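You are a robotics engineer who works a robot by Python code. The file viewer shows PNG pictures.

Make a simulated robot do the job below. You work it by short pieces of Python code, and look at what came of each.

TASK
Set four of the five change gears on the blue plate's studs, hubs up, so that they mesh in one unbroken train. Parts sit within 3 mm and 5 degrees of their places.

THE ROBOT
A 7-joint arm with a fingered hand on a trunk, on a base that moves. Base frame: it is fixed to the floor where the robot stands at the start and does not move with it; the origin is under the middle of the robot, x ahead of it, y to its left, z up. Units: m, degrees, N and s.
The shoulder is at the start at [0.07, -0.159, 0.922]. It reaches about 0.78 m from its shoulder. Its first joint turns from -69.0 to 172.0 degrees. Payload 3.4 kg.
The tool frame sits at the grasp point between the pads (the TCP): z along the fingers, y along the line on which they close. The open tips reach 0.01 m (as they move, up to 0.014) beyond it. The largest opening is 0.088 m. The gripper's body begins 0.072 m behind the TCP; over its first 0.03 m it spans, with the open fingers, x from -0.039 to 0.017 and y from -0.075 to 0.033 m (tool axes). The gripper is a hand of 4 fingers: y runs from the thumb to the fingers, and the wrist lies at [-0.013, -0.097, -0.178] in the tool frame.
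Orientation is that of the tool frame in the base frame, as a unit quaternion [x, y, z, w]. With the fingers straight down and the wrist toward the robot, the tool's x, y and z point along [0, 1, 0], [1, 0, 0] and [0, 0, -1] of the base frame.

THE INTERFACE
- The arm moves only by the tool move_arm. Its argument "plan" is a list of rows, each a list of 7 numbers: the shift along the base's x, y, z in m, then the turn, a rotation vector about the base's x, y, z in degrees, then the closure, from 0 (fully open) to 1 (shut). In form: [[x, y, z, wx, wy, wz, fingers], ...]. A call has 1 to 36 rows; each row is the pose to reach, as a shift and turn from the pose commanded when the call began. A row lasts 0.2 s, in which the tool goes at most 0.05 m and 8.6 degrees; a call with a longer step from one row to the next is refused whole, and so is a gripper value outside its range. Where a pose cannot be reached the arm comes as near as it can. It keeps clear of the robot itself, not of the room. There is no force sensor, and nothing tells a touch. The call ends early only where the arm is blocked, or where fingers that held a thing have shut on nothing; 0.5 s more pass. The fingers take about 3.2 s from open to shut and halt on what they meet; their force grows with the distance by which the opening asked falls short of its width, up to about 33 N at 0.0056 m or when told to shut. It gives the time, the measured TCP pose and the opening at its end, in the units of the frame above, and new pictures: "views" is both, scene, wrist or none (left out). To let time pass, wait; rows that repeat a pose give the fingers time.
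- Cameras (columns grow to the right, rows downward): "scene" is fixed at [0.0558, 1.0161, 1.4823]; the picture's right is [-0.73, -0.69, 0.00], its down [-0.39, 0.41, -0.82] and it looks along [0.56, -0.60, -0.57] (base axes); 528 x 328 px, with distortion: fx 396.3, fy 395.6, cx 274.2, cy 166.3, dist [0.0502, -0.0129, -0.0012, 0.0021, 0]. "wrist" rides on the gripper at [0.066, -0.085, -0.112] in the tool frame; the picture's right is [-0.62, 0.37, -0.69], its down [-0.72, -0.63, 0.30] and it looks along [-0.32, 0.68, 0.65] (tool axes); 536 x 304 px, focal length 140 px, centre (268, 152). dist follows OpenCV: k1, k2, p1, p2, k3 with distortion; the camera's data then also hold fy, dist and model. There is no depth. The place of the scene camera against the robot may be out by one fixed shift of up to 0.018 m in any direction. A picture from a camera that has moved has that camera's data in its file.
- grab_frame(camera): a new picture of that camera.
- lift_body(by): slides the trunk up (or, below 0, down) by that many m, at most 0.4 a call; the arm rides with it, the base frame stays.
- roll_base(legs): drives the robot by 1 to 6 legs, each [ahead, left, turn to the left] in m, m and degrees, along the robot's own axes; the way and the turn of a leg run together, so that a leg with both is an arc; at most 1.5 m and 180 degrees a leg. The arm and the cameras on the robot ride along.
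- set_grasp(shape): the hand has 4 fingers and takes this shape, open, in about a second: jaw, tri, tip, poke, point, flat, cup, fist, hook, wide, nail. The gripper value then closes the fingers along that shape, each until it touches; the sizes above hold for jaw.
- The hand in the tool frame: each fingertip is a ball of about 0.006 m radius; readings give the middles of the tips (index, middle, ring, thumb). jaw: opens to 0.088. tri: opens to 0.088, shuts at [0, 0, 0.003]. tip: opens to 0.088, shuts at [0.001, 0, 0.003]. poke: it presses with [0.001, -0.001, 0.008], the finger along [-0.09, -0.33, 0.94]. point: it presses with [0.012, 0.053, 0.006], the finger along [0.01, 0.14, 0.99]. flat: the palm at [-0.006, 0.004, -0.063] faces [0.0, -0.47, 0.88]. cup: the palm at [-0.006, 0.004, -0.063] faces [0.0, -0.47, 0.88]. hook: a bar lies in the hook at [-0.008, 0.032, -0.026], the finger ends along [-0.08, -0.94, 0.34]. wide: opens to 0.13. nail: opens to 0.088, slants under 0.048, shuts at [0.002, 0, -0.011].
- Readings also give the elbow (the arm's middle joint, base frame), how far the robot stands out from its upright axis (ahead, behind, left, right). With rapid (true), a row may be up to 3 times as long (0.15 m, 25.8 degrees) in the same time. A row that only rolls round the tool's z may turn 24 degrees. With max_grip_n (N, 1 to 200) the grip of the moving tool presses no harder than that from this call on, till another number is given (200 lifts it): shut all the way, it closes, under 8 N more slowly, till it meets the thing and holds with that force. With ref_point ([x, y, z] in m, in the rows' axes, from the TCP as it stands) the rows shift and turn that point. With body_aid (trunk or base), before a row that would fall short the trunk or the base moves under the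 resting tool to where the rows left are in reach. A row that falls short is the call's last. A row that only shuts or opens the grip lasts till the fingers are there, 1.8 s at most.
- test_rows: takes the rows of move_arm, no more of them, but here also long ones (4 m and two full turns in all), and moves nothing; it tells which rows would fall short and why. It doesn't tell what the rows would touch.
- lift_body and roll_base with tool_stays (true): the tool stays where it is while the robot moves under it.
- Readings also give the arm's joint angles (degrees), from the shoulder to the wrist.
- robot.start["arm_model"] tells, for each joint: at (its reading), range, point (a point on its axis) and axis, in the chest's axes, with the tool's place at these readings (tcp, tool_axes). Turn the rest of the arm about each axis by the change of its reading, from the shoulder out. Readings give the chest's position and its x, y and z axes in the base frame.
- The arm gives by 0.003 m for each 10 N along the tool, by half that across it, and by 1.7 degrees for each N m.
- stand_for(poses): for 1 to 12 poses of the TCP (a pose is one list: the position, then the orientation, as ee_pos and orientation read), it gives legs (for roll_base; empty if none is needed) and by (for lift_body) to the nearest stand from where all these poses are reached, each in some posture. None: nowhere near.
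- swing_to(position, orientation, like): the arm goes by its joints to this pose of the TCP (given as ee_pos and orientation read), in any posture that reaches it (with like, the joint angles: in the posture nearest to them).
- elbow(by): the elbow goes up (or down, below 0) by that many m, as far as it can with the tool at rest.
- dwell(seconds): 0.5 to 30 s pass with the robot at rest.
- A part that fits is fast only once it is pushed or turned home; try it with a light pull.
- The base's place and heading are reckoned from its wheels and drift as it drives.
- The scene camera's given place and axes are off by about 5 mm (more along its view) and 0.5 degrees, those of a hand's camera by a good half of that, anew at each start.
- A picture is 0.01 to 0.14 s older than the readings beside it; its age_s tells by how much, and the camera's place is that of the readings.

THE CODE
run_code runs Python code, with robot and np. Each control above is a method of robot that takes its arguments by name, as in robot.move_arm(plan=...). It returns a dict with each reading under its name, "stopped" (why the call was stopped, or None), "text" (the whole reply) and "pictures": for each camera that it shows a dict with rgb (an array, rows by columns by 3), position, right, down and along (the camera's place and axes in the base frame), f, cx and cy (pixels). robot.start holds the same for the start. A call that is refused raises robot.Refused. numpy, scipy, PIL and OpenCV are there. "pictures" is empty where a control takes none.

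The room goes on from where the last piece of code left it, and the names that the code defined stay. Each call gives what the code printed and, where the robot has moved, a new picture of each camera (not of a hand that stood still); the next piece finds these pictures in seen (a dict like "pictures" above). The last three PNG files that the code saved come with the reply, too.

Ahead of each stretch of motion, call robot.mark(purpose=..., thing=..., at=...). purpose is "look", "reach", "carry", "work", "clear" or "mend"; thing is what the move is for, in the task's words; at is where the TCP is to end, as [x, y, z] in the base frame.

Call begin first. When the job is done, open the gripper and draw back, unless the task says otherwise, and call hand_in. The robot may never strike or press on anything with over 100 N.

Request:
begin()

```text
The code runs in /workdir/runs/start0.
t: 0.0
ee_pos: [0.4534, 0.0659, 1.1857]
orientation: [0.708, 0.706, 0.0, 0.0]
width: 0.0876
shape: jaw
fingertips: [[0.0045, 0.0487, 0.0015], [-0.0088, 0.0497, 0.0024], [-0.0234, 0.0493, -0.0005], [0.0, -0.0496, 0.0009]]
joint angles: [148.7, -6.6, 84.5, 30.2, 107.9, 104.5, -141.8]
elbow: [0.2145, -0.0961, 1.1518]
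trunk travel left (down, up): [-0.545, 0.295]
robot x, y, heading: [0.0018, 0.0006, -0.0]
stands out: [0.517, 0.225, 0.221, 0.222]
chest position: [-0.0, -0.0003, 0.9217]
chest axes: [[1.0, 0.0, -0.0004], [0.0, 1.0, 0.0003], [0.0004, -0.0003, 1.0]]
at 0 s; pictures: scene, wrist
```

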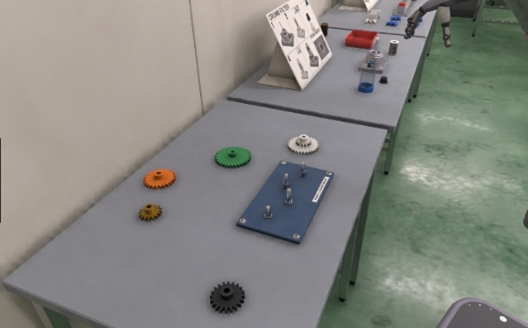

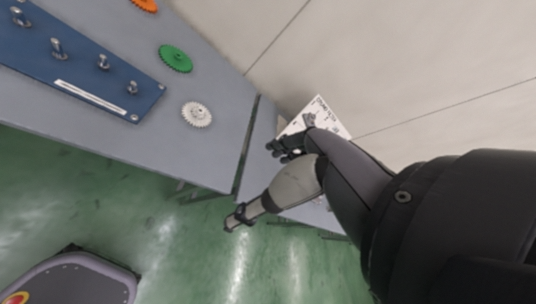

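```python
import numpy as np, cv2
from PIL import Image
s=robot.start
for k,v in s.items():
    if k!='pictures': print(k,v)
for c,p in s['pictures'].items():
    print(c,{k:(v if k!='rgb' else v.shape) for k,v in p.items()})
im=s['pictures']['scene']['rgb']
Image.fromarray(im[120:328,110:380]).resize((1350,1040),Image.BICUBIC).save('a.png')
im=s['pictures']['wrist']['rgb']
Image.fromarray(im[0:170,0:270]).resize((1350,850),Image.BICUBIC).save('b.png')
```

```text
stopped None
text t: 0.0
ee_pos: [0.4534, 0.0659, 1.1857]
orientation: [0.708, 0.706, 0.0, 0.0]
width: 0.0876
shape: jaw
fingertips: [[0.0045, 0.0487, 0.0015], [-0.0088, 0.0497, 0.0024], [-0.0234, 0.0493, -0.0005], [0.0, -0.0496, 0.0009]]
joint angles: [148.7, -6.6, 84.5, 30.2, 107.9, 104.5, -141.8]
elbow: [0.2145, -0.0961, 1.1518]
trunk travel left (down, up): [-0.545, 0.295]
robot x, y, heading: [0.0018, 0.0006, -0.0]
stands out: [0.517, 0.225, 0.221, 0.222]
chest position: [-0.0, -0.0003, 0.9217]
chest axes: [[1.0, 0.0, -0.0004], [0.0, 1.0, 0.0003], [0.0004, -0.0003, 1.0]]
t 0.0
ee_pos [0.4534, 0.0659, 1.1857]
orientation [0.708, 0.706, 0.0, 0.0]
width 0.0876
shape jaw
fingertips [[0.0045, 0.0487, 0.0015], [-0.0088, 0.0497, 0.0024], [-0.0234, 0.0493, -0.0005], [0.0, -0.0496, 0.0009]]
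joint angles [148.7, -6.6, 84.5, 30.2, 107.9, 104.5, -141.8]
elbow [0.2145, -0.0961, 1.1518]
trunk travel left (down, up) [-0.545, 0.295]
robot x, y, heading [0.0018, 0.0006, -0.0]
stands out [0.517, 0.225, 0.221, 0.222]
chest position [-0.0, -0.0003, 0.9217]
chest axes [[1.0, 0.0, -0.0004], [0.0, 1.0, 0.0003], [0.0004, -0.0003, 1.0]]
arm_model {'at': [148.69, -6.61, 84.5, 30.24, 107.93, 104.53, -141.82], 'range': [[-66.0, 170.0], [-23.0, 147.0], [-147.0, 147.0], [2.0, 144.0], [-164.0, 164.0], [-115.0, 115.0], [-172.0, 172.0]], 'point': [[0.0696, -0.0918, 0.0003], [0.0696, -0.1585, 0.0004], [0.1129, -0.1488, 0.0716], [0.2146, -0.0979, 0.2336], [0.2642, -0.0648, 0.3111], [0.355, 0.054, 0.442], [0.3881, 0.054, 0.3981]], 'axis': [[0.0, -1.0, 0.0003], [0.8546, -0.0002, -0.5193], [0.5158, 0.1155, 0.8489], [-0.8564, 0.0954, 0.5074], [0.4569, 0.5977, 0.6588], [-0.4925, 0.7867, -0.3722], [0.6025, -0.0005, -0.7981]], 'slides': [False, False, False, False, False, False, False], 'tcp': [0.452, 0.0665, 0.2643], 'tool_axes': [[0.0011, 1.0, 0.0003], [1.0, -0.0011, 0.0008], [0.0008, 0.0003, -1.0]]}
scene {'position': array([0.0558, 1.0161, 1.4823]), 'right': array([-0.7284, -0.6851,  0.    ]), 'down': array([-0.3895,  0.4141, -0.8227]), 'along': array([ 0.5636, -0.5993, -0.5685]), 'f': 396.3, 'cx': 274.2, 'cy': 166.3, 'fy': 395.6, 'dist': array([ 0.0502, -0.0129, -0.0012,  0.0021,  0.    ]), 'model': 'radial', 'age_s': 0.028, 'rgb': (328, 528, 3)}
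wrist {'position': array([0.3673, 0.133 , 1.2981]), 'right': array([ 0.3688, -0.6209,  0.6917]), 'down': array([-0.6306, -0.7139, -0.3045]), 'along': array([ 0.6829, -0.3239, -0.6549]), 'f': 139.9, 'cx': 268.0, 'cy': 152.0, 'age_s': 0.046, 'rgb': (304, 536, 3)}
at 0 s; pictures: a.png, b.png
```

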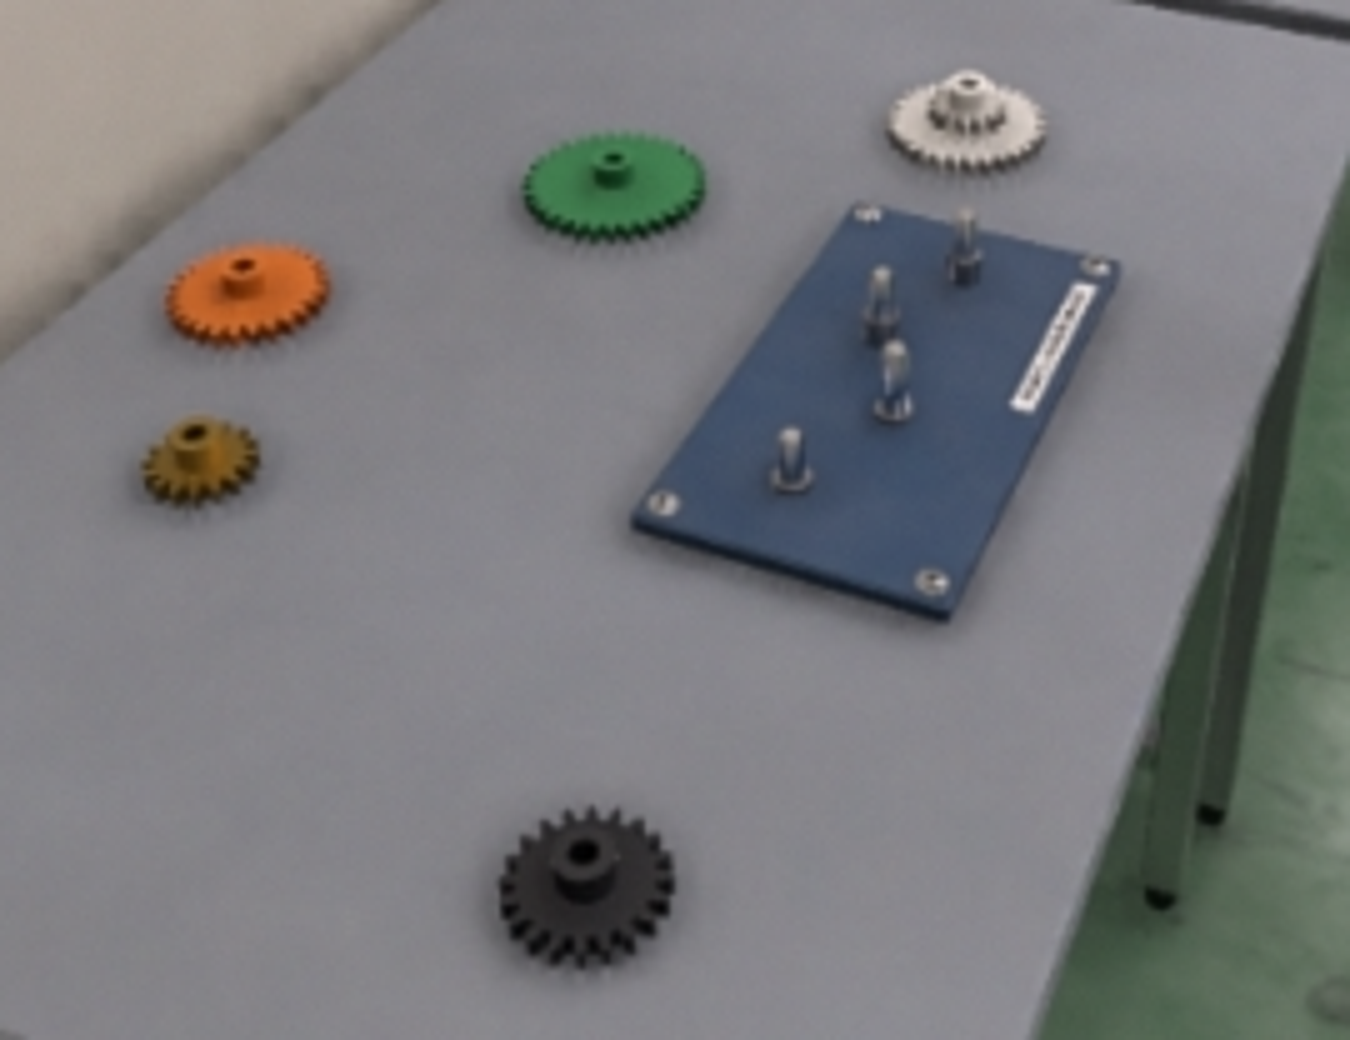

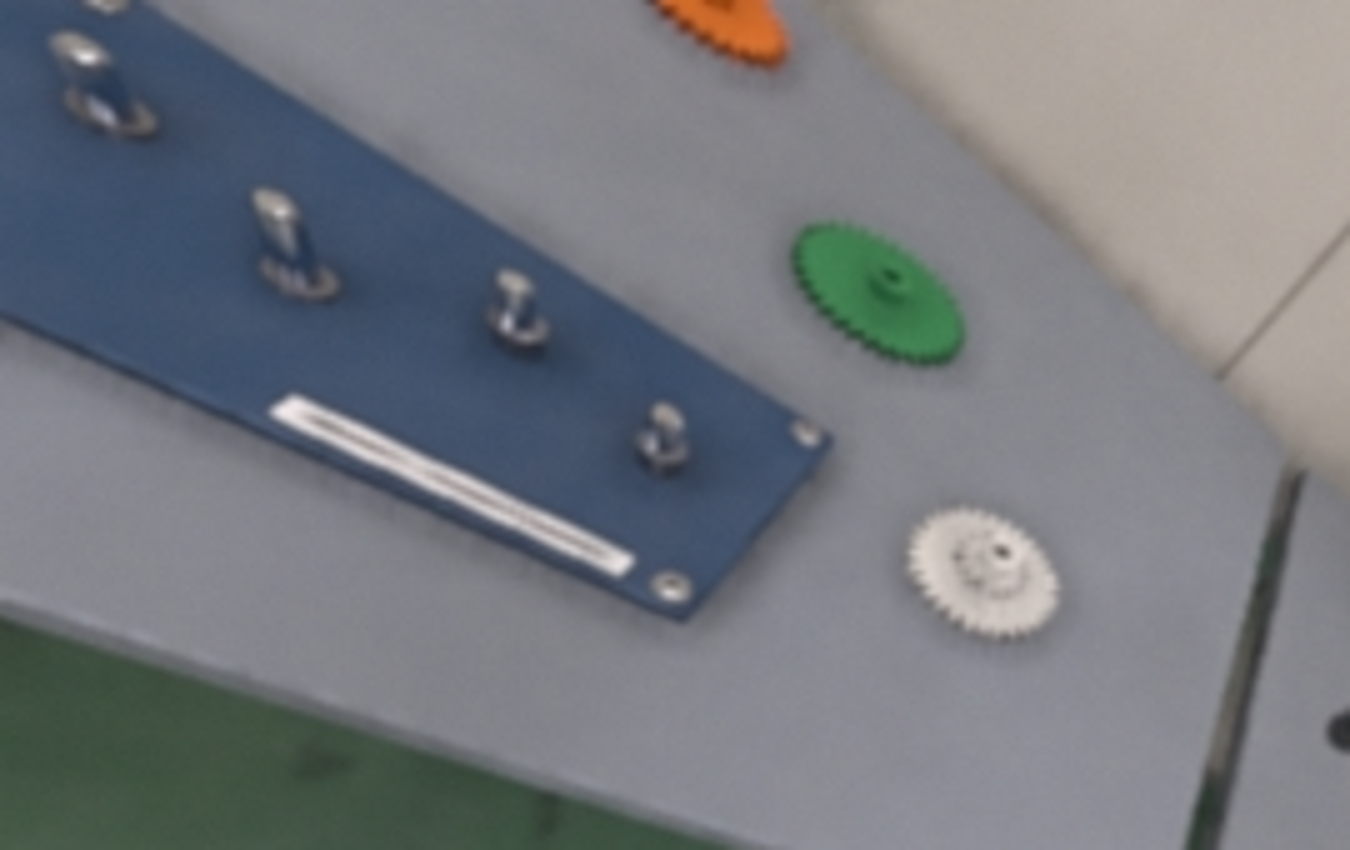

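```python
from scipy.spatial.transform import Rotation as Rot
from scipy.optimize import least_squares
def grab(cam,n=8):
    ps=[]
    for i in range(n):
        r=robot.grab_frame(camera=cam); ps.append(r['pictures'][cam])
    p=dict(ps[-1]); st=np.stack([q['rgb'].astype(float) for q in ps])
    p['rgb']=st.mean(0); p['sd']=st.std(0).mean(); p['r']={k:v for k,v in r.items() if k!='pictures'}
    return p
S0=grab('scene',12); W0=grab('wrist',12)
print(S0['sd'],W0['sd'],S0['r'])
print({k:v for k,v in W0.items() if k not in('rgb','r')})
def crop(p,x0,y0,x1,y1,k,name=None,gamma=1):
    im=p['rgb'] if isinstance(p,dict) else p
    c=np.clip(im[y0:y1,x0:x1],0,255).astype(np.float32)
    c=cv2.resize(c,None,fx=k,fy=k,interpolation=cv2.INTER_CUBIC)
    c=(255*(np.clip(c,0,255)/255)**gamma).astype(np.uint8)
    if name: Image.fromarray(c).save(name)
    return c
crop(S0,230,125,340,250,10,'a.png')
crop(S0,130,135,260,230,10,'b.png')
crop(W0,0,0,225,135,7,'c.png')
```

```text
0.7911765912804988 3.077773604245861 {'stopped': None, 'text': 'taken', 'taken': ''}
{'position': array([0.3673, 0.133 , 1.2981]), 'right': array([ 0.3688, -0.6209,  0.6917]), 'down': array([-0.6306, -0.7139, -0.3045]), 'along': array([ 0.6829, -0.3239, -0.6549]), 'f': 139.9, 'cx': 268.0, 'cy': 152.0, 'age_s': 0.046, 'sd': np.float64(3.077773604245861)}
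at 0 s; pictures: a.png, b.png, c.png
```

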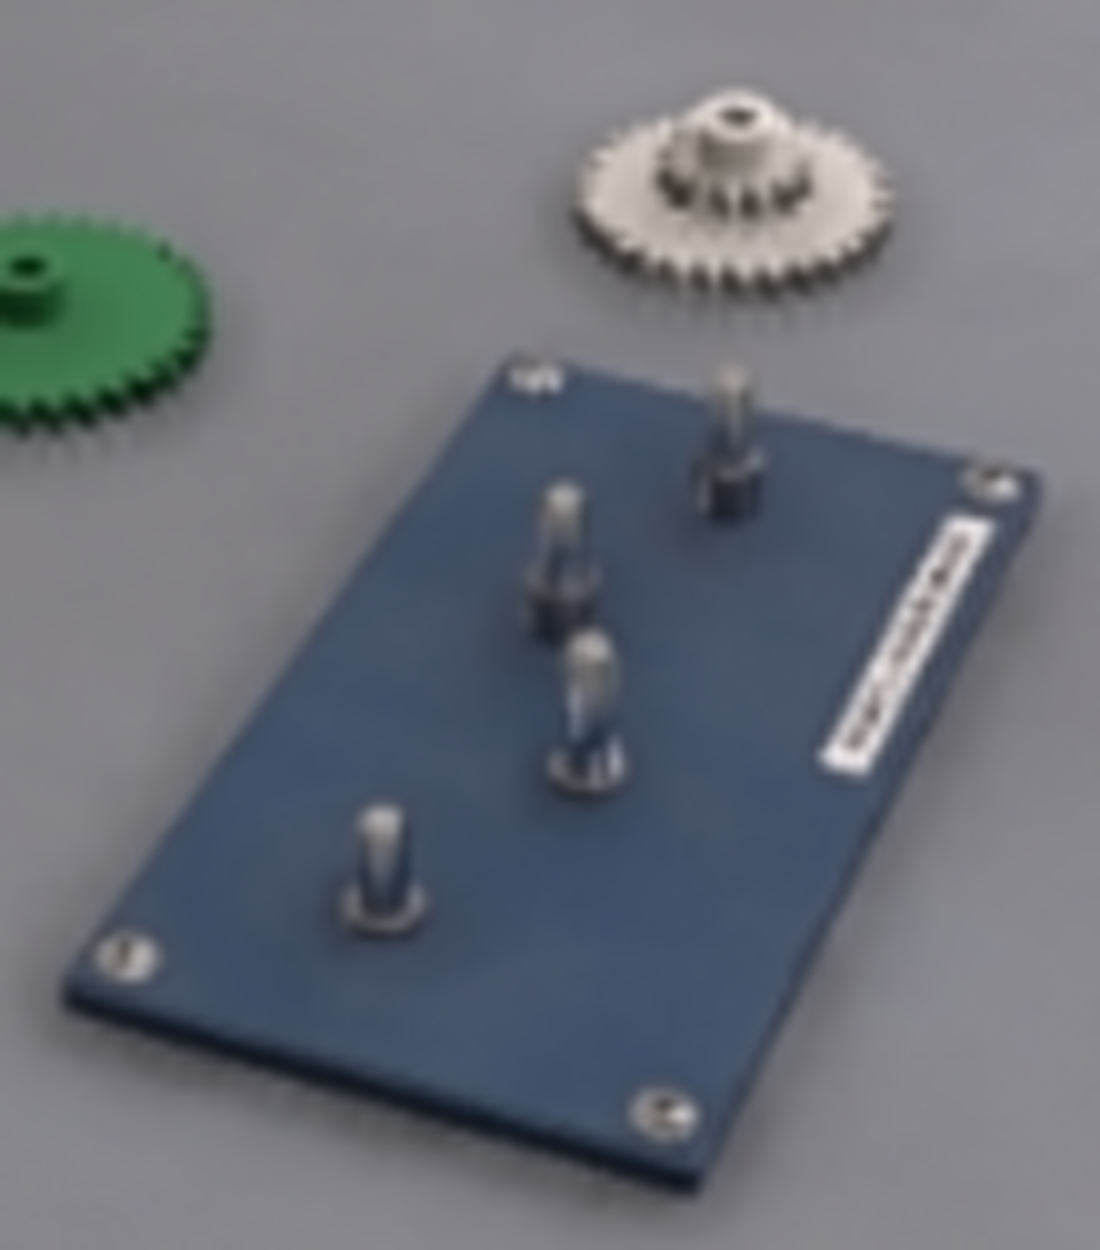

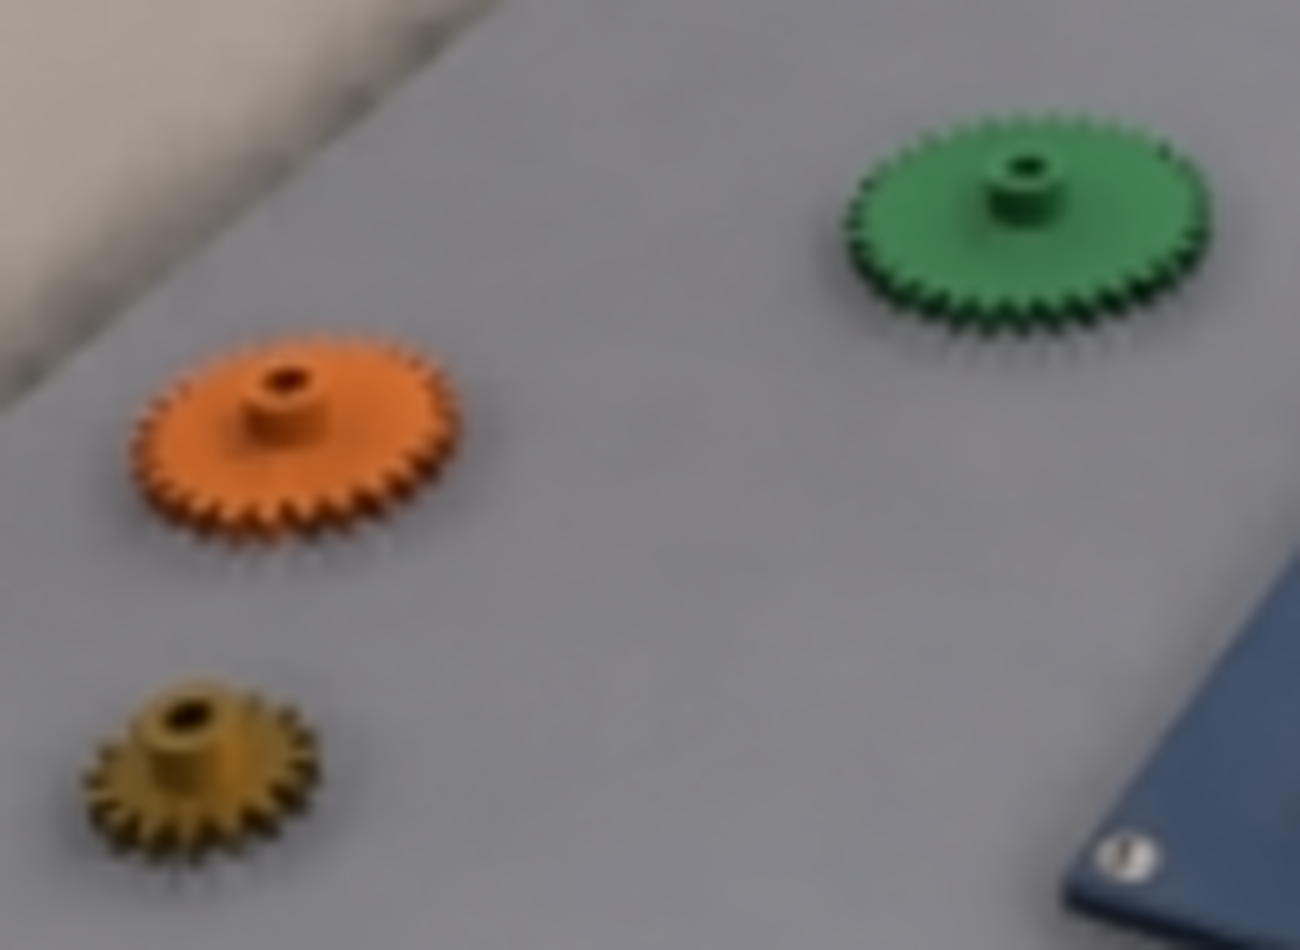

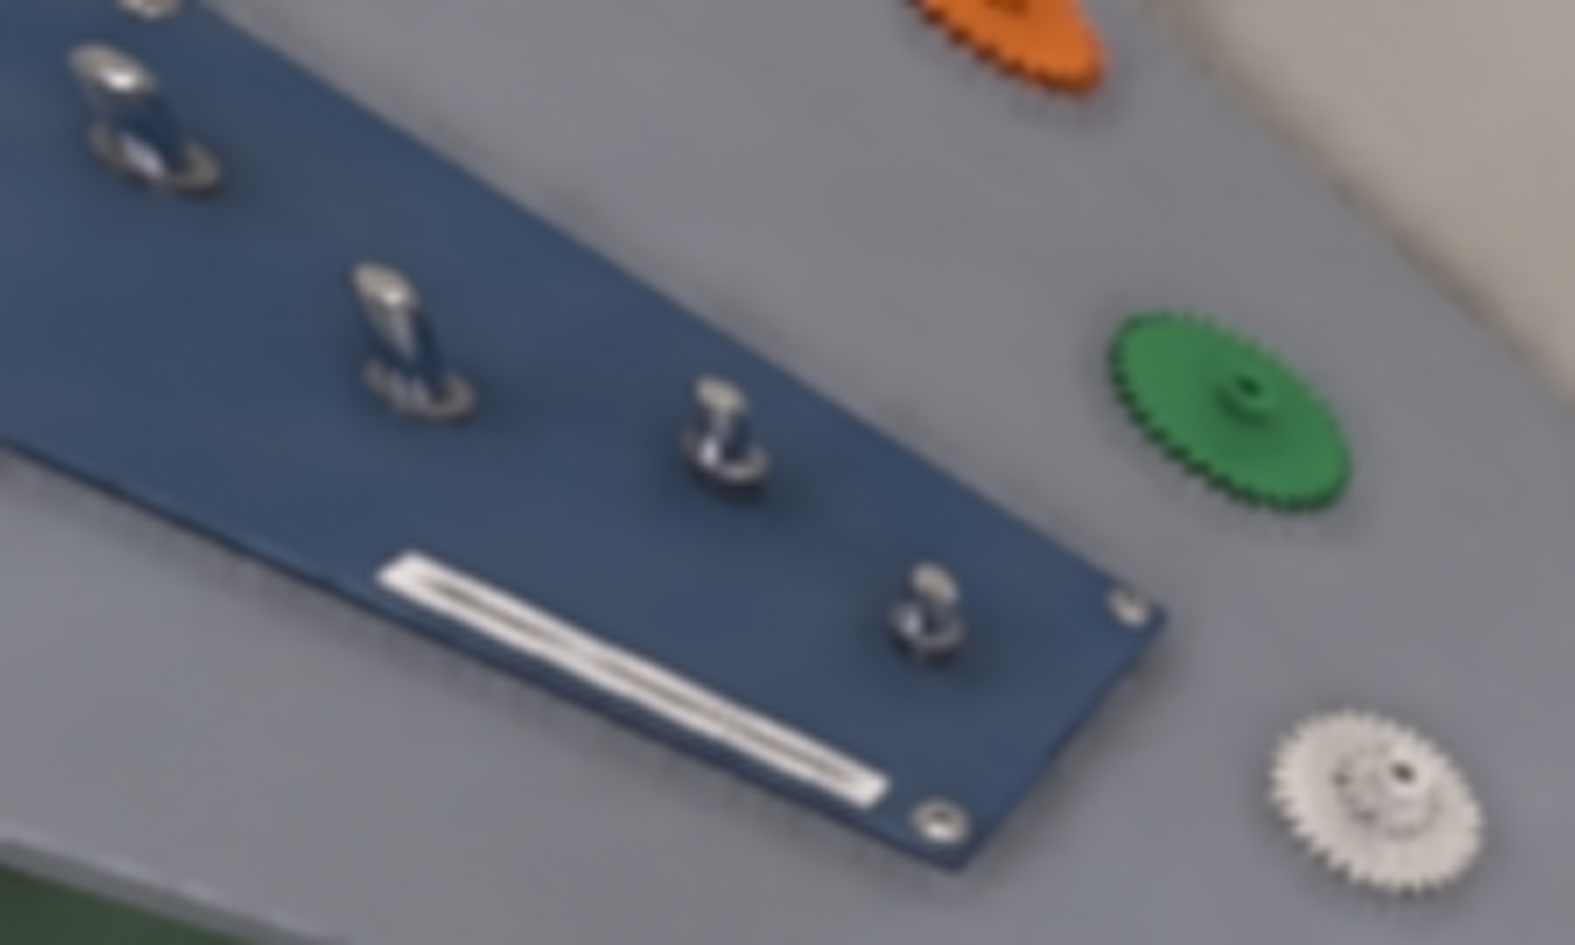

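```python
def camR(p): return np.stack([p['right'],p['down'],p['along']],1)
def orth(M):
    u,_,v=np.linalg.svd(M); return u@v
def proj(p,X):
    X=np.asarray(X,float)
    c=(X-np.array(p['position']))@orth(camR(p))
    x=c[...,0]/c[...,2]; y=c[...,1]/c[...,2]
    if 'dist' in p:
        k1,k2,p1,p2,k3=p['dist']; r2=x*x+y*y; d=1+k1*r2+k2*r2*r2+k3*r2**3
        x,y=x*d+2*p1*x*y+p2*(r2+2*x*x), y*d+p1*(r2+2*y*y)+2*p2*x*y
    return np.stack([p['f']*x+p['cx'],p.get('fy',p['f'])*y+p['cy']],-1)
def ray(p,uv):
    x=(uv[0]-p['cx'])/p['f']; y=(uv[1]-p['cy'])/p.get('fy',p['f'])
    if 'dist' in p:
        x,y=cv2.undistortPoints(np.array([[[x,y]]],float),np.eye(3),np.array(p['dist']))[0,0]
    d=orth(camR(p))@np.array([x,y,1]); return np.array(p['position'],float),d/np.linalg.norm(d)
def onz(p,uv,z):
    o,d=ray(p,uv); return o+d*(z-o[2])/d[2]
def tri(obs):
    A=np.zeros((3,3)); b=np.zeros(3); rs=[]
    for p,uv in obs:
        o,d=ray(p,uv); M=np.eye(3)-np.outer(d,d); A+=M; b+=M@o; rs.append((o,M))
    X=np.linalg.solve(A,b); return X,[M@(X-o) for o,M in rs]
np.set_printoptions(precision=4,suppress=True,linewidth=160)
sa=lambda X,Y:(230+X/10,125+Y/10); sb=lambda X,Y:(130+X/10,135+Y/10); wc=lambda X,Y:(X/7,Y/7)
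F={'tipA':(sa(381,820),wc(110,68)),'tipB':(sa(591,646),wc(384,284)),'tipC':(sa(564,495),wc(720,395)),'tipD':(sa(734,378),wc(934,582)),
'baseA':(sa(383,902),wc(155,160)),'baseB':(sa(587,765),wc(420,392)),'baseC':(sa(562,580),wc(725,455)),'baseD':(sa(730,462),wc(926,622)),
'scr_fl':(sa(128,957),wc(148,0)),'scr_fr':(sa(537,377),wc(1129,606)),'scr_nr':(sa(992,482),wc(939,821)),
'white':(sa(738,116),wc(1402,772)),'green':(sb(1026,166),wc(1247,386))}
P={}
for k,(a,b) in F.items():
    X,r=tri([(S0,a),(W0,b)]); P[k]=X; print(k,X,r[0])
for a,b in ['AB','BC','CD']:
    print(a,b,np.linalg.norm((P['tip'+a]-P['tip'+b])[:2]),np.linalg.norm((P['base'+a]-P['base'+b])[:2]))
```

```text
tipA [0.5373 0.5226 0.8916] [-0.0014 -0.0003 -0.0009]
tipB [0.5357 0.4535 0.9041] [-0.0008 -0.0002 -0.0005]
tipC [0.58   0.4131 0.9046] [-0.0011 -0.0002 -0.0007]
tipD [0.5832 0.3437 0.9043] [-0.0008 -0.0002 -0.0005]
baseA [0.5371 0.522  0.8661] [-0.0018 -0.0004 -0.0011]
baseB [0.5354 0.4529 0.8666] [-0.0017 -0.0004 -0.001 ]
baseC [0.5798 0.4131 0.878 ] [-0.0013 -0.0003 -0.0008]
baseD [0.5827 0.345  0.879 ] [-0.0003 -0.0001 -0.0002]
scr_fl [0.5716 0.5716 0.8612] [-0.0011 -0.0002 -0.0007]
scr_fr [0.659  0.335  0.8649] [-0.001  -0.0002 -0.0008]
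scr_nr [0.5376 0.2892 0.8654] [-0.0006 -0.0001 -0.0003]
white [0.684  0.2196 0.8892] [-0.0011 -0.0002 -0.0009]
green [0.7907 0.4052 0.8753] [-0.0016 -0.0002 -0.0017]
A B 0.06914436319788514 0.06915192113606072
B C 0.05999329529490626 0.059652366625258656
C D 0.06946437832475265 0.06815760076053322
at 0 s; pictures: none, as the robot has not moved
```

```python
def rect(p,c,z,half=0.06,res=0.00025):
    n=int(round(2*half/res)); g=(np.arange(n)+0.5)*res-half
    # picture: up = +x, left = +y
    X=c[0]-g[:,None]+0*g[None,:]; Y=c[1]-g[None,:]+0*g[:,None]
    uv=proj(p,np.stack([X,Y,np.full_like(X,z)],-1))-0.5
    return cv2.remap(np.asarray(p['rgb'],np.float32),uv[...,0].astype(np.float32),uv[...,1].astype(np.float32),cv2.INTER_CUBIC)
def save(im,name,gamma=1): Image.fromarray((255*(np.clip(im,0,255)/255)**gamma).astype(np.uint8)).save(name)
G={}
G['white']=onz(S0,sa(738,116),0.8885); G['green']=onz(S0,sb(1026,166),0.8765);G['orange']=onz(S0,sb(286,380),0.8765);G['brass']=onz(S0,sb(188,715),0.8765);G['black']=onz(S0,(110+584/5,120+852/5),0.8765)
print(G)
ims=[rect(S0,G[k],0.8635) for k in G]
ims.append(rect(W0,P['white'],0.8635))
save(np.vstack([np.hstack(ims[:3]),np.hstack(ims[3:])]),'a.png',0.8)
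crop(S0,200,272,256,322,16,'b.png',0.6)
```

```text
{'white': array([0.6867, 0.2177, 0.8885]), 'green': array([0.7929, 0.4049, 0.8765]), 'orange': array([0.8556, 0.6075, 0.8765]), 'brass': array([0.7564, 0.699 , 0.8765]), 'black': array([0.4438, 0.7313, 0.8765])}
at 0 s; pictures: a.png, b.png
```

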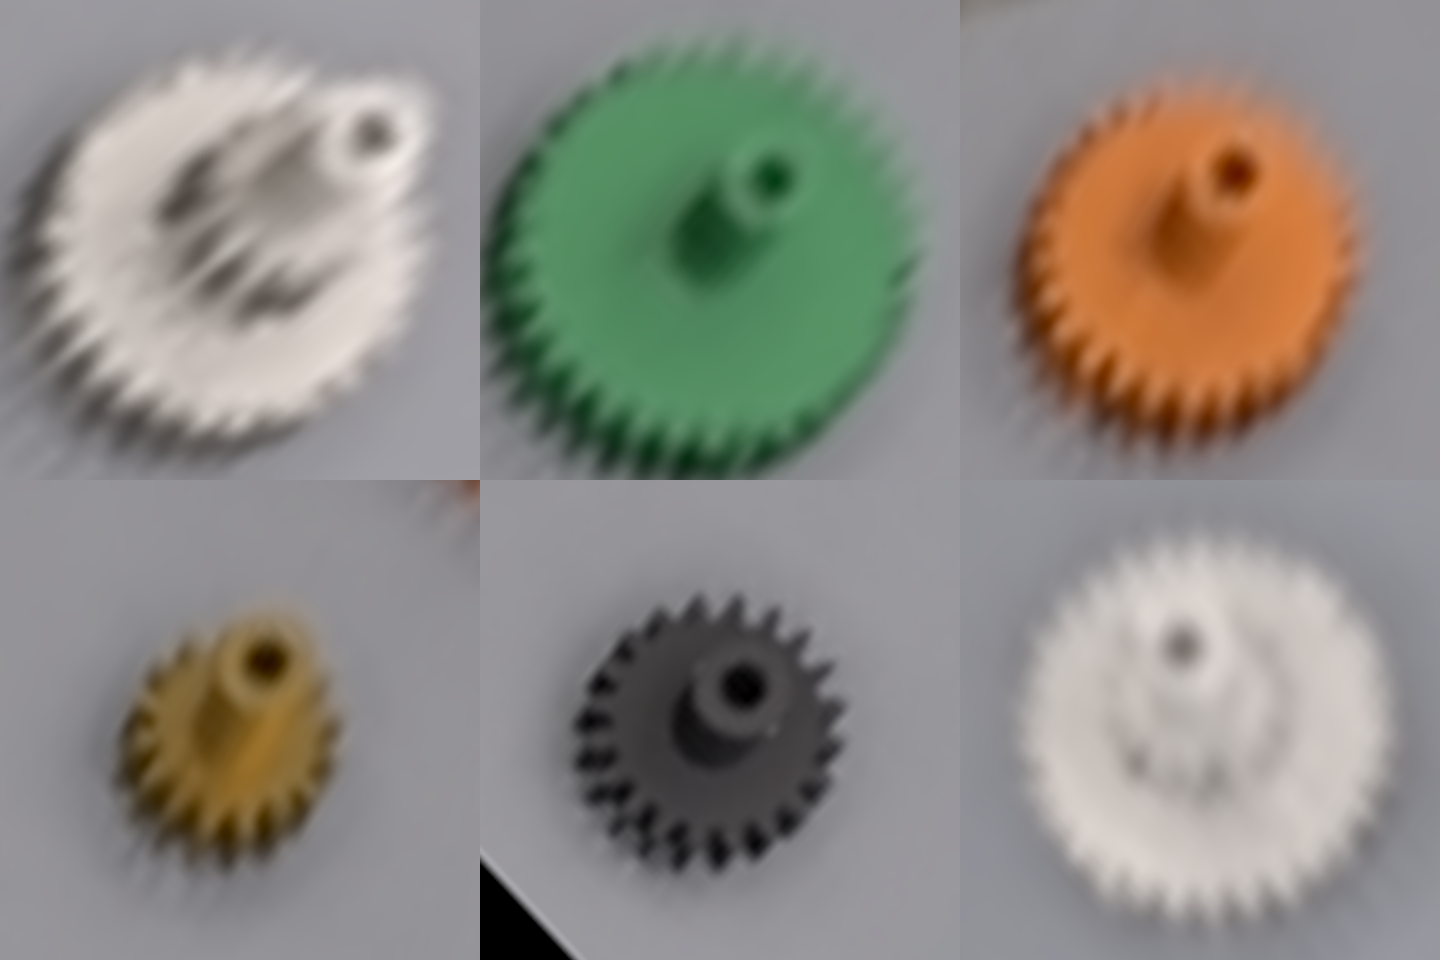

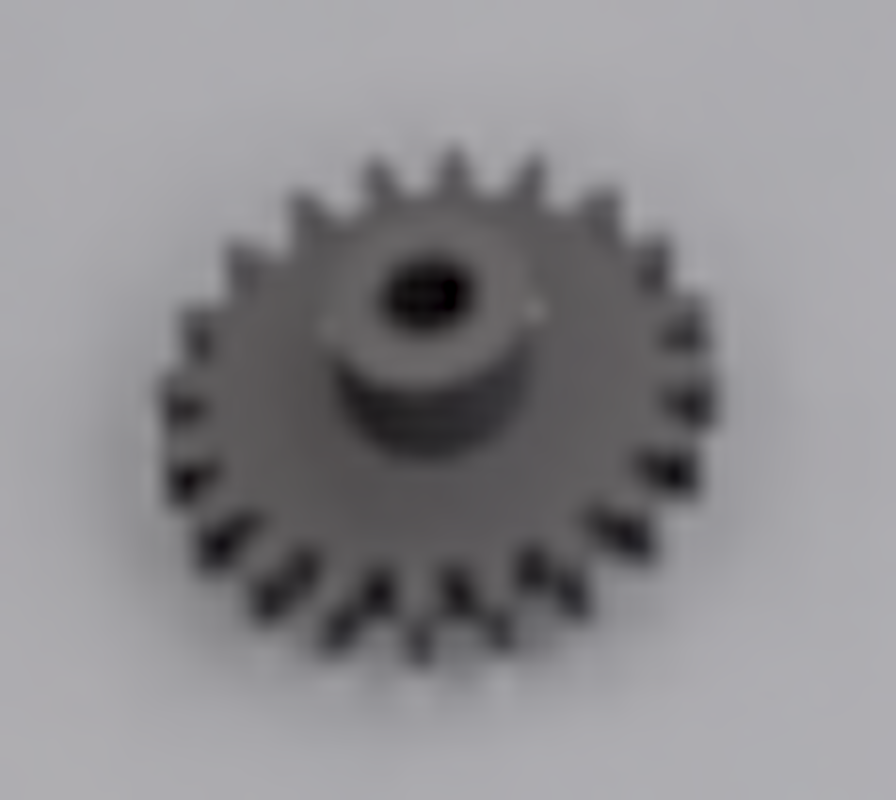

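```python
zt=0.853
for uv in [(388,130),(352,230),(317,327),(226,100),(4,281)]:
    print(uv,onz(S0,uv,zt))
for uv in [(0,120),(150,169),(231,193)]:
    print('w',uv,onz(W0,uv,zt))
for uv in [(342,299),(352,283),(386,172)]:
    print('leg',uv,onz(S0,uv,0))
print('base?',onz(S0,(480,310),0.25),onz(W0,(80,270),0.25))
def Rdown(yaw):
    R0=np.array([[0,1,0],[1,0,0],[0,0,-1]],float).T
    return Rot.from_euler('z',yaw,degrees=True).as_matrix()@R0
def qdown(yaw): return Rot.from_matrix(Rdown(yaw)).as_quat().tolist()
for yaw in (0,20,40):
    poses=[[*G[k][:2],0.873]+qdown(yaw) for k in ('white','orange','brass','black')]+[[*P['tip'+k][:2],z]+qdown(yaw) for k in 'ABCD' for z in (0.885,0.96)]
    r=robot.stand_for(poses=[[float(x) for x in p] for p in poses]); print(yaw,r['text'])
crop(S0,0,0,528,328,3,'a.png')
crop(W0,0,0,536,304,3,'b.png')
```

```text
(388, 130) [ 0.5547 -0.0454  0.853 ]
(352, 230) [0.378  0.4172 0.853 ]
(317, 327) [0.2856 0.6628 0.853 ]
(226, 100) [1.1032 0.1614 0.853 ]
(4, 281) [0.7929 0.9986 0.853 ]
w (0, 120) [0.3954 0.3727 0.853 ]
w (150, 169) [0.4703 0.1725 0.853 ]
w (231, 193) [ 0.5596 -0.0441  0.853 ]
leg (342, 299) [0.6014 0.0004 0.    ]
leg (352, 283) [ 0.6185 -0.1028  0.    ]
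leg (386, 172) [ 0.9591 -0.9902  0.    ]
base? [ 0.1327 -0.1275  0.25  ] [0.1711 0.0808 0.25  ]
0 legs: None
by: None
20 legs: [[0.15, 0.525, 0.0], [0.0, 0.0, 60.0]]
by: -0.1
40 legs: [[0.15, 0.525, 0.0], [0.0, 0.0, 30.0]]
by: 0.0
at 0 s; pictures: scene, wrist, a.png, b.png
```

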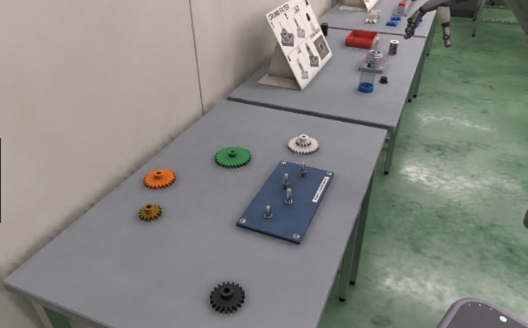

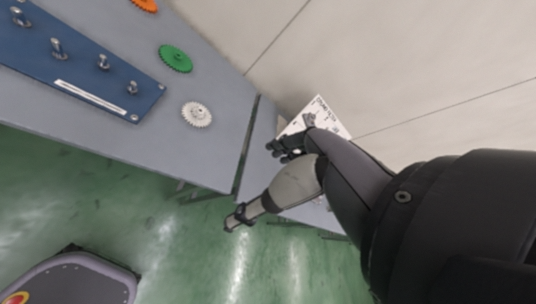

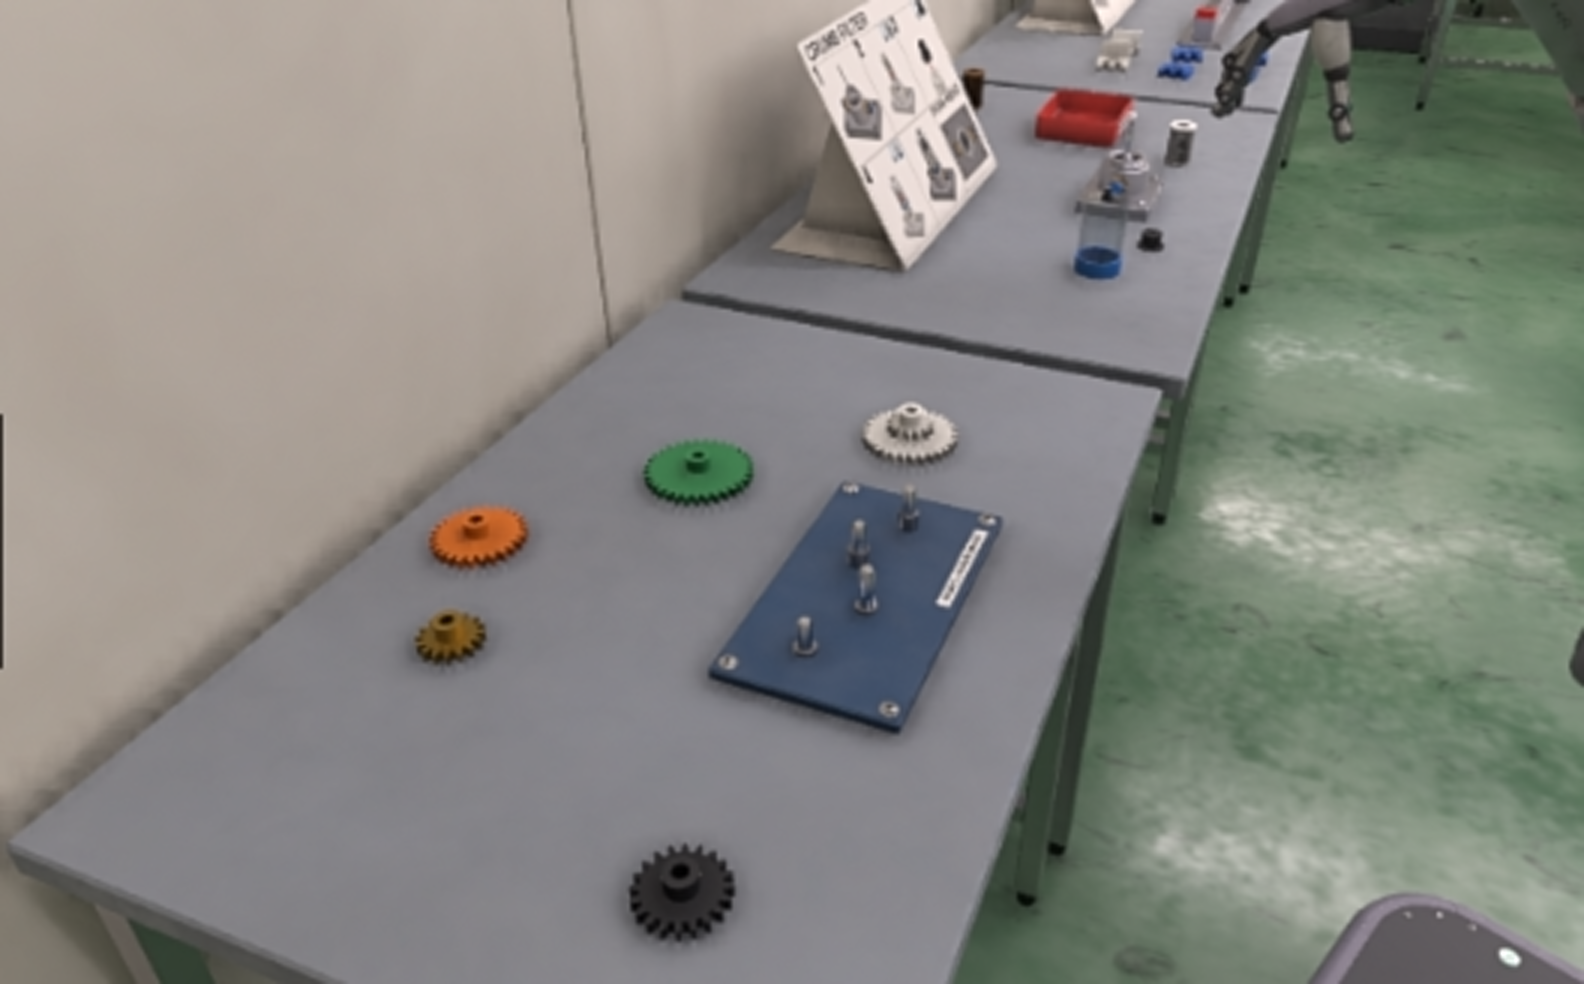

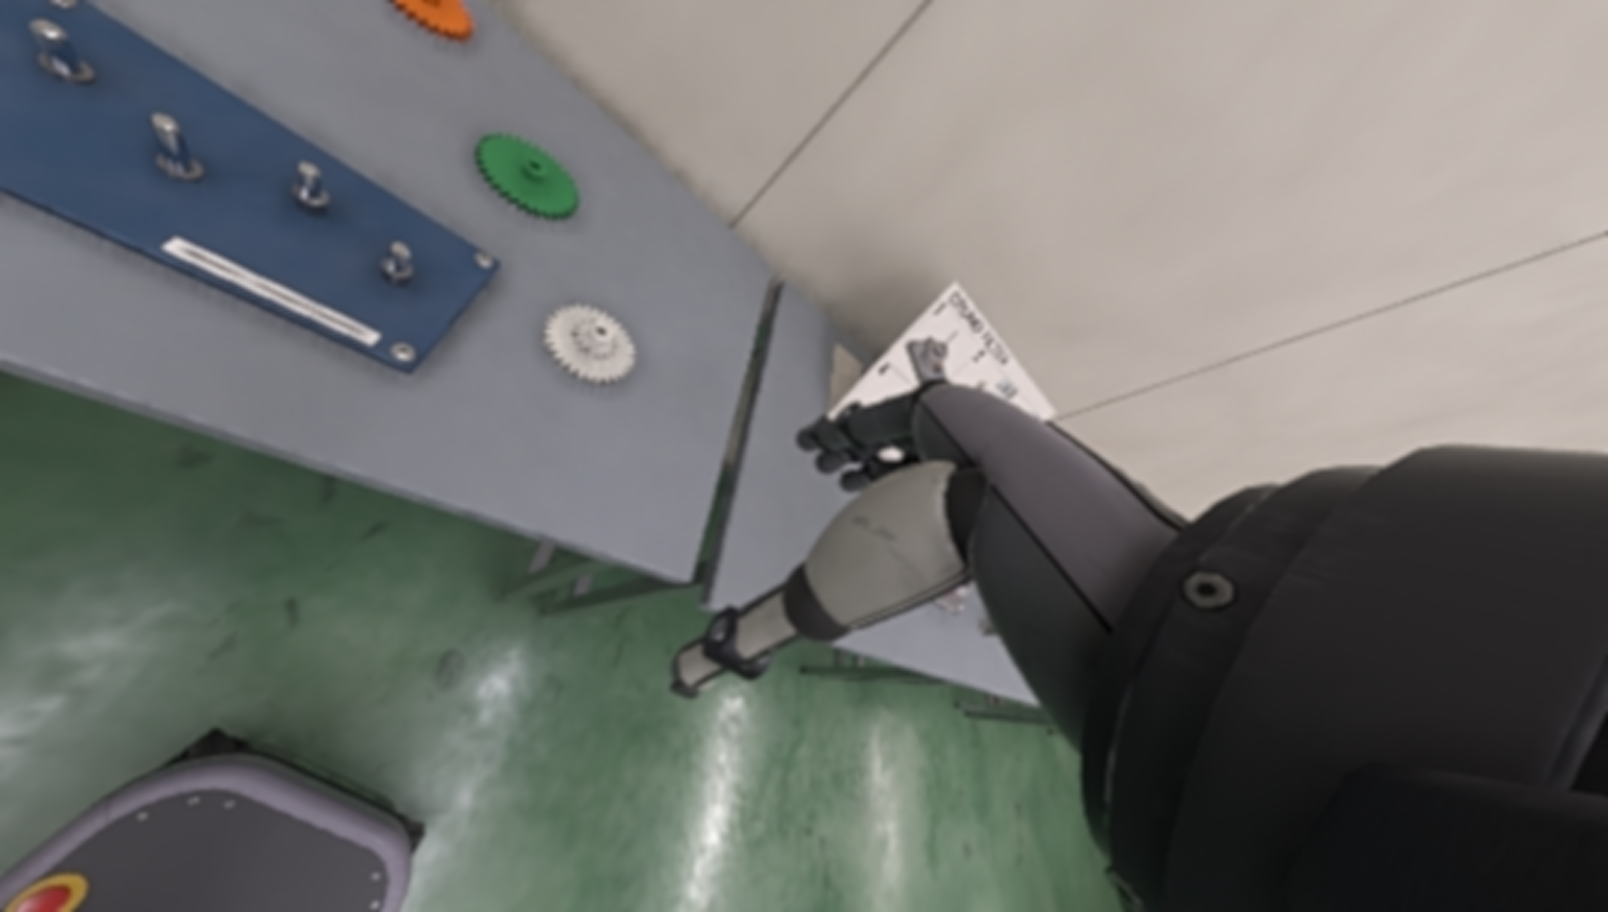

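```python
am=robot.start['arm_model']
A_at=np.array(am['at']);A_rng=np.array(am['range']);A_pt=np.array(am['point']);A_ax=np.array(am['axis']);A_ax/=np.linalg.norm(A_ax,axis=1)[:,None]
def rodr(a,t):
    K=np.array([[0,-a[2],a[1]],[a[2],0,-a[0]],[-a[1],a[0],0]]); return np.eye(3)+np.sin(t)*K+(1-np.cos(t))*K@K
def fk(q):
    R=np.eye(3);t=np.zeros(3);pts=[]
    for i in range(7):
        pts.append(R@A_pt[i]+t)
        Ri=rodr(A_ax[i],np.radians(q[i]-A_at[i])); ti=A_pt[i]-Ri@A_pt[i]
        t=R@ti+t; R=R@Ri
    return R@np.array(am['tcp'])+t,R@np.array(am['tool_axes']).T,np.array(pts)
def ik(pos,Rm,stand,q0):
    x,y,h,zc=stand; Rc=rodr([0,0,1],np.radians(h))
    p=Rc.T@(np.array(pos)-[x,y,zc]); Rt=Rc.T@Rm
    mid=A_rng.mean(1); hw=(A_rng[:,1]-A_rng[:,0])/2
    def f(q):
        a,b,_=fk(q); return np.r_[(a-p)*1000,Rot.from_matrix(b@Rt.T).as_rotvec()*200,0.5*((q-mid)/hw)**3]
    r=least_squares(f,q0,bounds=(A_rng[:,0],A_rng[:,1]),max_nfev=60)
    a,b,pts=fk(r.x); return r.x,np.linalg.norm(a-p),pts@Rc.T+[x,y,zc]
hd=20.8; nn=np.array([np.cos(np.radians(hd)),np.sin(np.radians(hd))]); tt=np.array([-nn[1],nn[0]])
T={k:np.r_[G[k][:2],0.873] for k in ('white','orange','brass','black')}
T.update({k:np.r_[P['tip'+k][:2],0.91] for k in 'ABCD'})
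for n_,t_,zc in [(0.27,0.40,1.12),(0.29,0.40,1.15),(0.29,0.40,1.2)]:
    xy=n_*nn+t_*tt; st=(xy[0],xy[1],hd,zc); print('stand',np.array(st))
    sh=xy+0.07*nn-0.159*tt
    for k,p in T.items():
        b=np.degrees(np.arctan2(*(p[:2]-sh)[::-1]))
        for yaw in (b,b+25):
            q,e,pts=ik(p,Rdown(yaw),st,np.array([60,40,40,70,60,50,-90.]))
            print(k,round(yaw),np.round(q),round(e*1000,1),'elbow',pts[3])
```

```text
stand [ 0.1104  0.4698 20.8     1.12  ]
white -16 [  99.   94.   68.  108.   52.   58. -115.] 0.0 elbow [0.3417 0.0877 1.1115]
white 9 [  92.   97.   76.  103.   71.   44. -153.] 0.0 elbow [0.3272 0.082  1.1132]
orange 23 [  84.    6.   84.   14.   90.   44. -172.] 5.4 elbow [0.4933 0.4439 1.0861]
orange 48 [  88.   23.   74.   46.   90.   35. -172.] 25.3 elbow [0.5121 0.3628 1.1045]
brass 34 [  92.   13.   68.   52.   84.   42. -146.] 0.0 elbow [0.5054 0.4112 1.1197]
brass 59 [  90.   19.   74.   57.   90.   38. -172.] 12.4 elbow [0.5103 0.3837 1.1109]
black 61 [ 105.   16.   63.  116.   52.   49. -100.] 0.0 elbow [0.5021 0.3946 1.1811]
black 86 [ 108.   18.   59.  112.   70.   28. -137.] 0.0 elbow [0.5017 0.3812 1.1911]
A 30 [ 114.   61.   57.  138.   51.   62. -100.] 0.0 elbow [0.454  0.1817 1.171 ]
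A 55 [ 119.   66.   51.  134.   65.   43. -137.] 0.0 elbow [0.4362 0.1598 1.1702]
B 19 [143.  67.  25. 144.  50.  59. -94.] 2.0 elbow [0.408  0.1423 1.2001]
B 44 [ 108.   86.   63.  140.   62.   53. -141.] 0.0 elbow [0.3734 0.1035 1.1223]
C 11 [ 109.   83.   63.  138.   50.   69. -107.] 0.0 elbow [0.3843 0.1102 1.1266]
C 36 [ 164.   46.   -9.  133.   49.   16. -102.] 0.0 elbow [0.3799 0.1845 1.2962]
D 0 [ 100.   96.   73.  138.   49.   71. -109.] 0.0 elbow [0.3314 0.0835 1.1119]
D 25 [  91.  102.   82.  134.   64.   54. -143.] 0.0 elbow [0.3047 0.0748 1.1156]
stand [ 0.1291  0.4769 20.8     1.15  ]
white -17 [  95.   96.   67.  110.   47.   55. -110.] 0.0 elbow [0.3502 0.0908 1.1392]
white 8 [  81.   99.   79.  106.   66.   38. -147.] 0.0 elbow [0.3364 0.0857 1.1473]
orange 23 [  83.   14.   77.   29.   89.   41. -161.] 0.0 elbow [0.522  0.4153 1.1112]
orange 48 [  86.   25.   72.   49.   90.   33. -172.] 19.8 elbow [0.5304 0.361  1.1245]
brass 34 [  93.   15.   61.   59.   82.   37. -137.] 0.0 elbow [0.5264 0.4077 1.1522]
brass 59 [  88.   20.   72.   60.   90.   35. -172.] 8.5 elbow [0.5295 0.3829 1.1314]
black 63 [101.  15.  61. 118.  44.  50. -96.] 0.0 elbow [0.5237 0.4068 1.1903]
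black 88 [ 109.   14.   52.  114.   57.   23. -123.] 0.0 elbow [0.5168 0.4057 1.224 ]
A 31 [112.  61.  51. 141.  42.  61. -95.] 0.0 elbow [0.4743 0.1888 1.1931]
A 56 [ 119.   66.   44.  137.   54.   40. -130.] 0.0 elbow [0.4545 0.1655 1.1964]
B 19 [146.  52.  11. 144.  40.  47. -76.] 10.4 elbow [0.4409 0.194  1.2822]
B 44 [ 103.   89.   61.  143.   53.   50. -137.] 0.0 elbow [0.3809 0.1044 1.1438]
C 10 [ 104.   86.   60.  141.   42.   67. -103.] 0.0 elbow [0.3938 0.1115 1.1479]
C 35 [ 143.   96.   24.  136.   56.   53. -142.] 0.0 elbow [0.3595 0.0959 1.1211]
D -2 [  93.   98.   71.  141.   41.   68. -104.] 0.0 elbow [0.3374 0.0862 1.1404]
D 23 [  83.  104.   81.  137.   56.   48. -138.] 0.0 elbow [0.3097 0.0786 1.1509]
stand [ 0.1291  0.4769 20.8     1.2   ]
white -17 [  94.   91.   58.  106.   40.   48. -101.] 0.0 elbow [0.3684 0.0986 1.1865]
white 8 [  80.   94.   72.  101.   58.   30. -139.] 0.0 elbow [0.3543 0.0923 1.1904]
orange 23 [  76.    6.   83.   12.   90.   37. -172.] 2.9 elbow [0.5039 0.451  1.1273]
orange 48 [  82.   22.   70.   45.   90.   27. -172.] 22.9 elbow [0.5267 0.3726 1.151 ]
brass 34 [  87.   12.   59.   53.   80.   32. -136.] 0.0 elbow [0.522  0.421  1.1722]
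brass 59 [  84.   17.   68.   56.   90.   29. -172.] 10.0 elbow [0.5256 0.3951 1.1595]
black 63 [ 91.  14.  60. 114.  36.  50. -95.] 0.0 elbow [0.5259 0.4096 1.193 ]
black 88 [ 100.   13.   51.  110.   45.   24. -119.] 0.0 elbow [0.5236 0.4131 1.2307]
A 31 [105.  57.  47. 137.  30.  58. -88.] 0.0 elbow [0.4874 0.2039 1.2241]
A 56 [ 110.   63.   43.  133.   40.   36. -120.] 0.0 elbow [0.4693 0.1792 1.2289]
B 19 [106.  74.  43. 143.  26.  63. -89.] 0.0 elbow [0.4353 0.1416 1.2074]
B 44 [ 112.   83.   39.  139.   38.   42. -127.] 0.0 elbow [0.4004 0.1156 1.199 ]
C 10 [103.  81.  50. 137.  31.  62. -94.] 0.0 elbow [0.4099 0.1218 1.1967]
C 35 [ 100.   89.   55.  133.   44.   43. -131.] 0.0 elbow [0.3788 0.1035 1.189 ]
D -2 [ 91.  95.  62. 137.  31.  63. -96.] 0.0 elbow [0.3527 0.0918 1.1869]
D 23 [  74.  100.   79.  133.   43.   41. -128.] 0.0 elbow [0.3287 0.0834 1.2011]
at 0 s; pictures: none, as the robot has not moved
```

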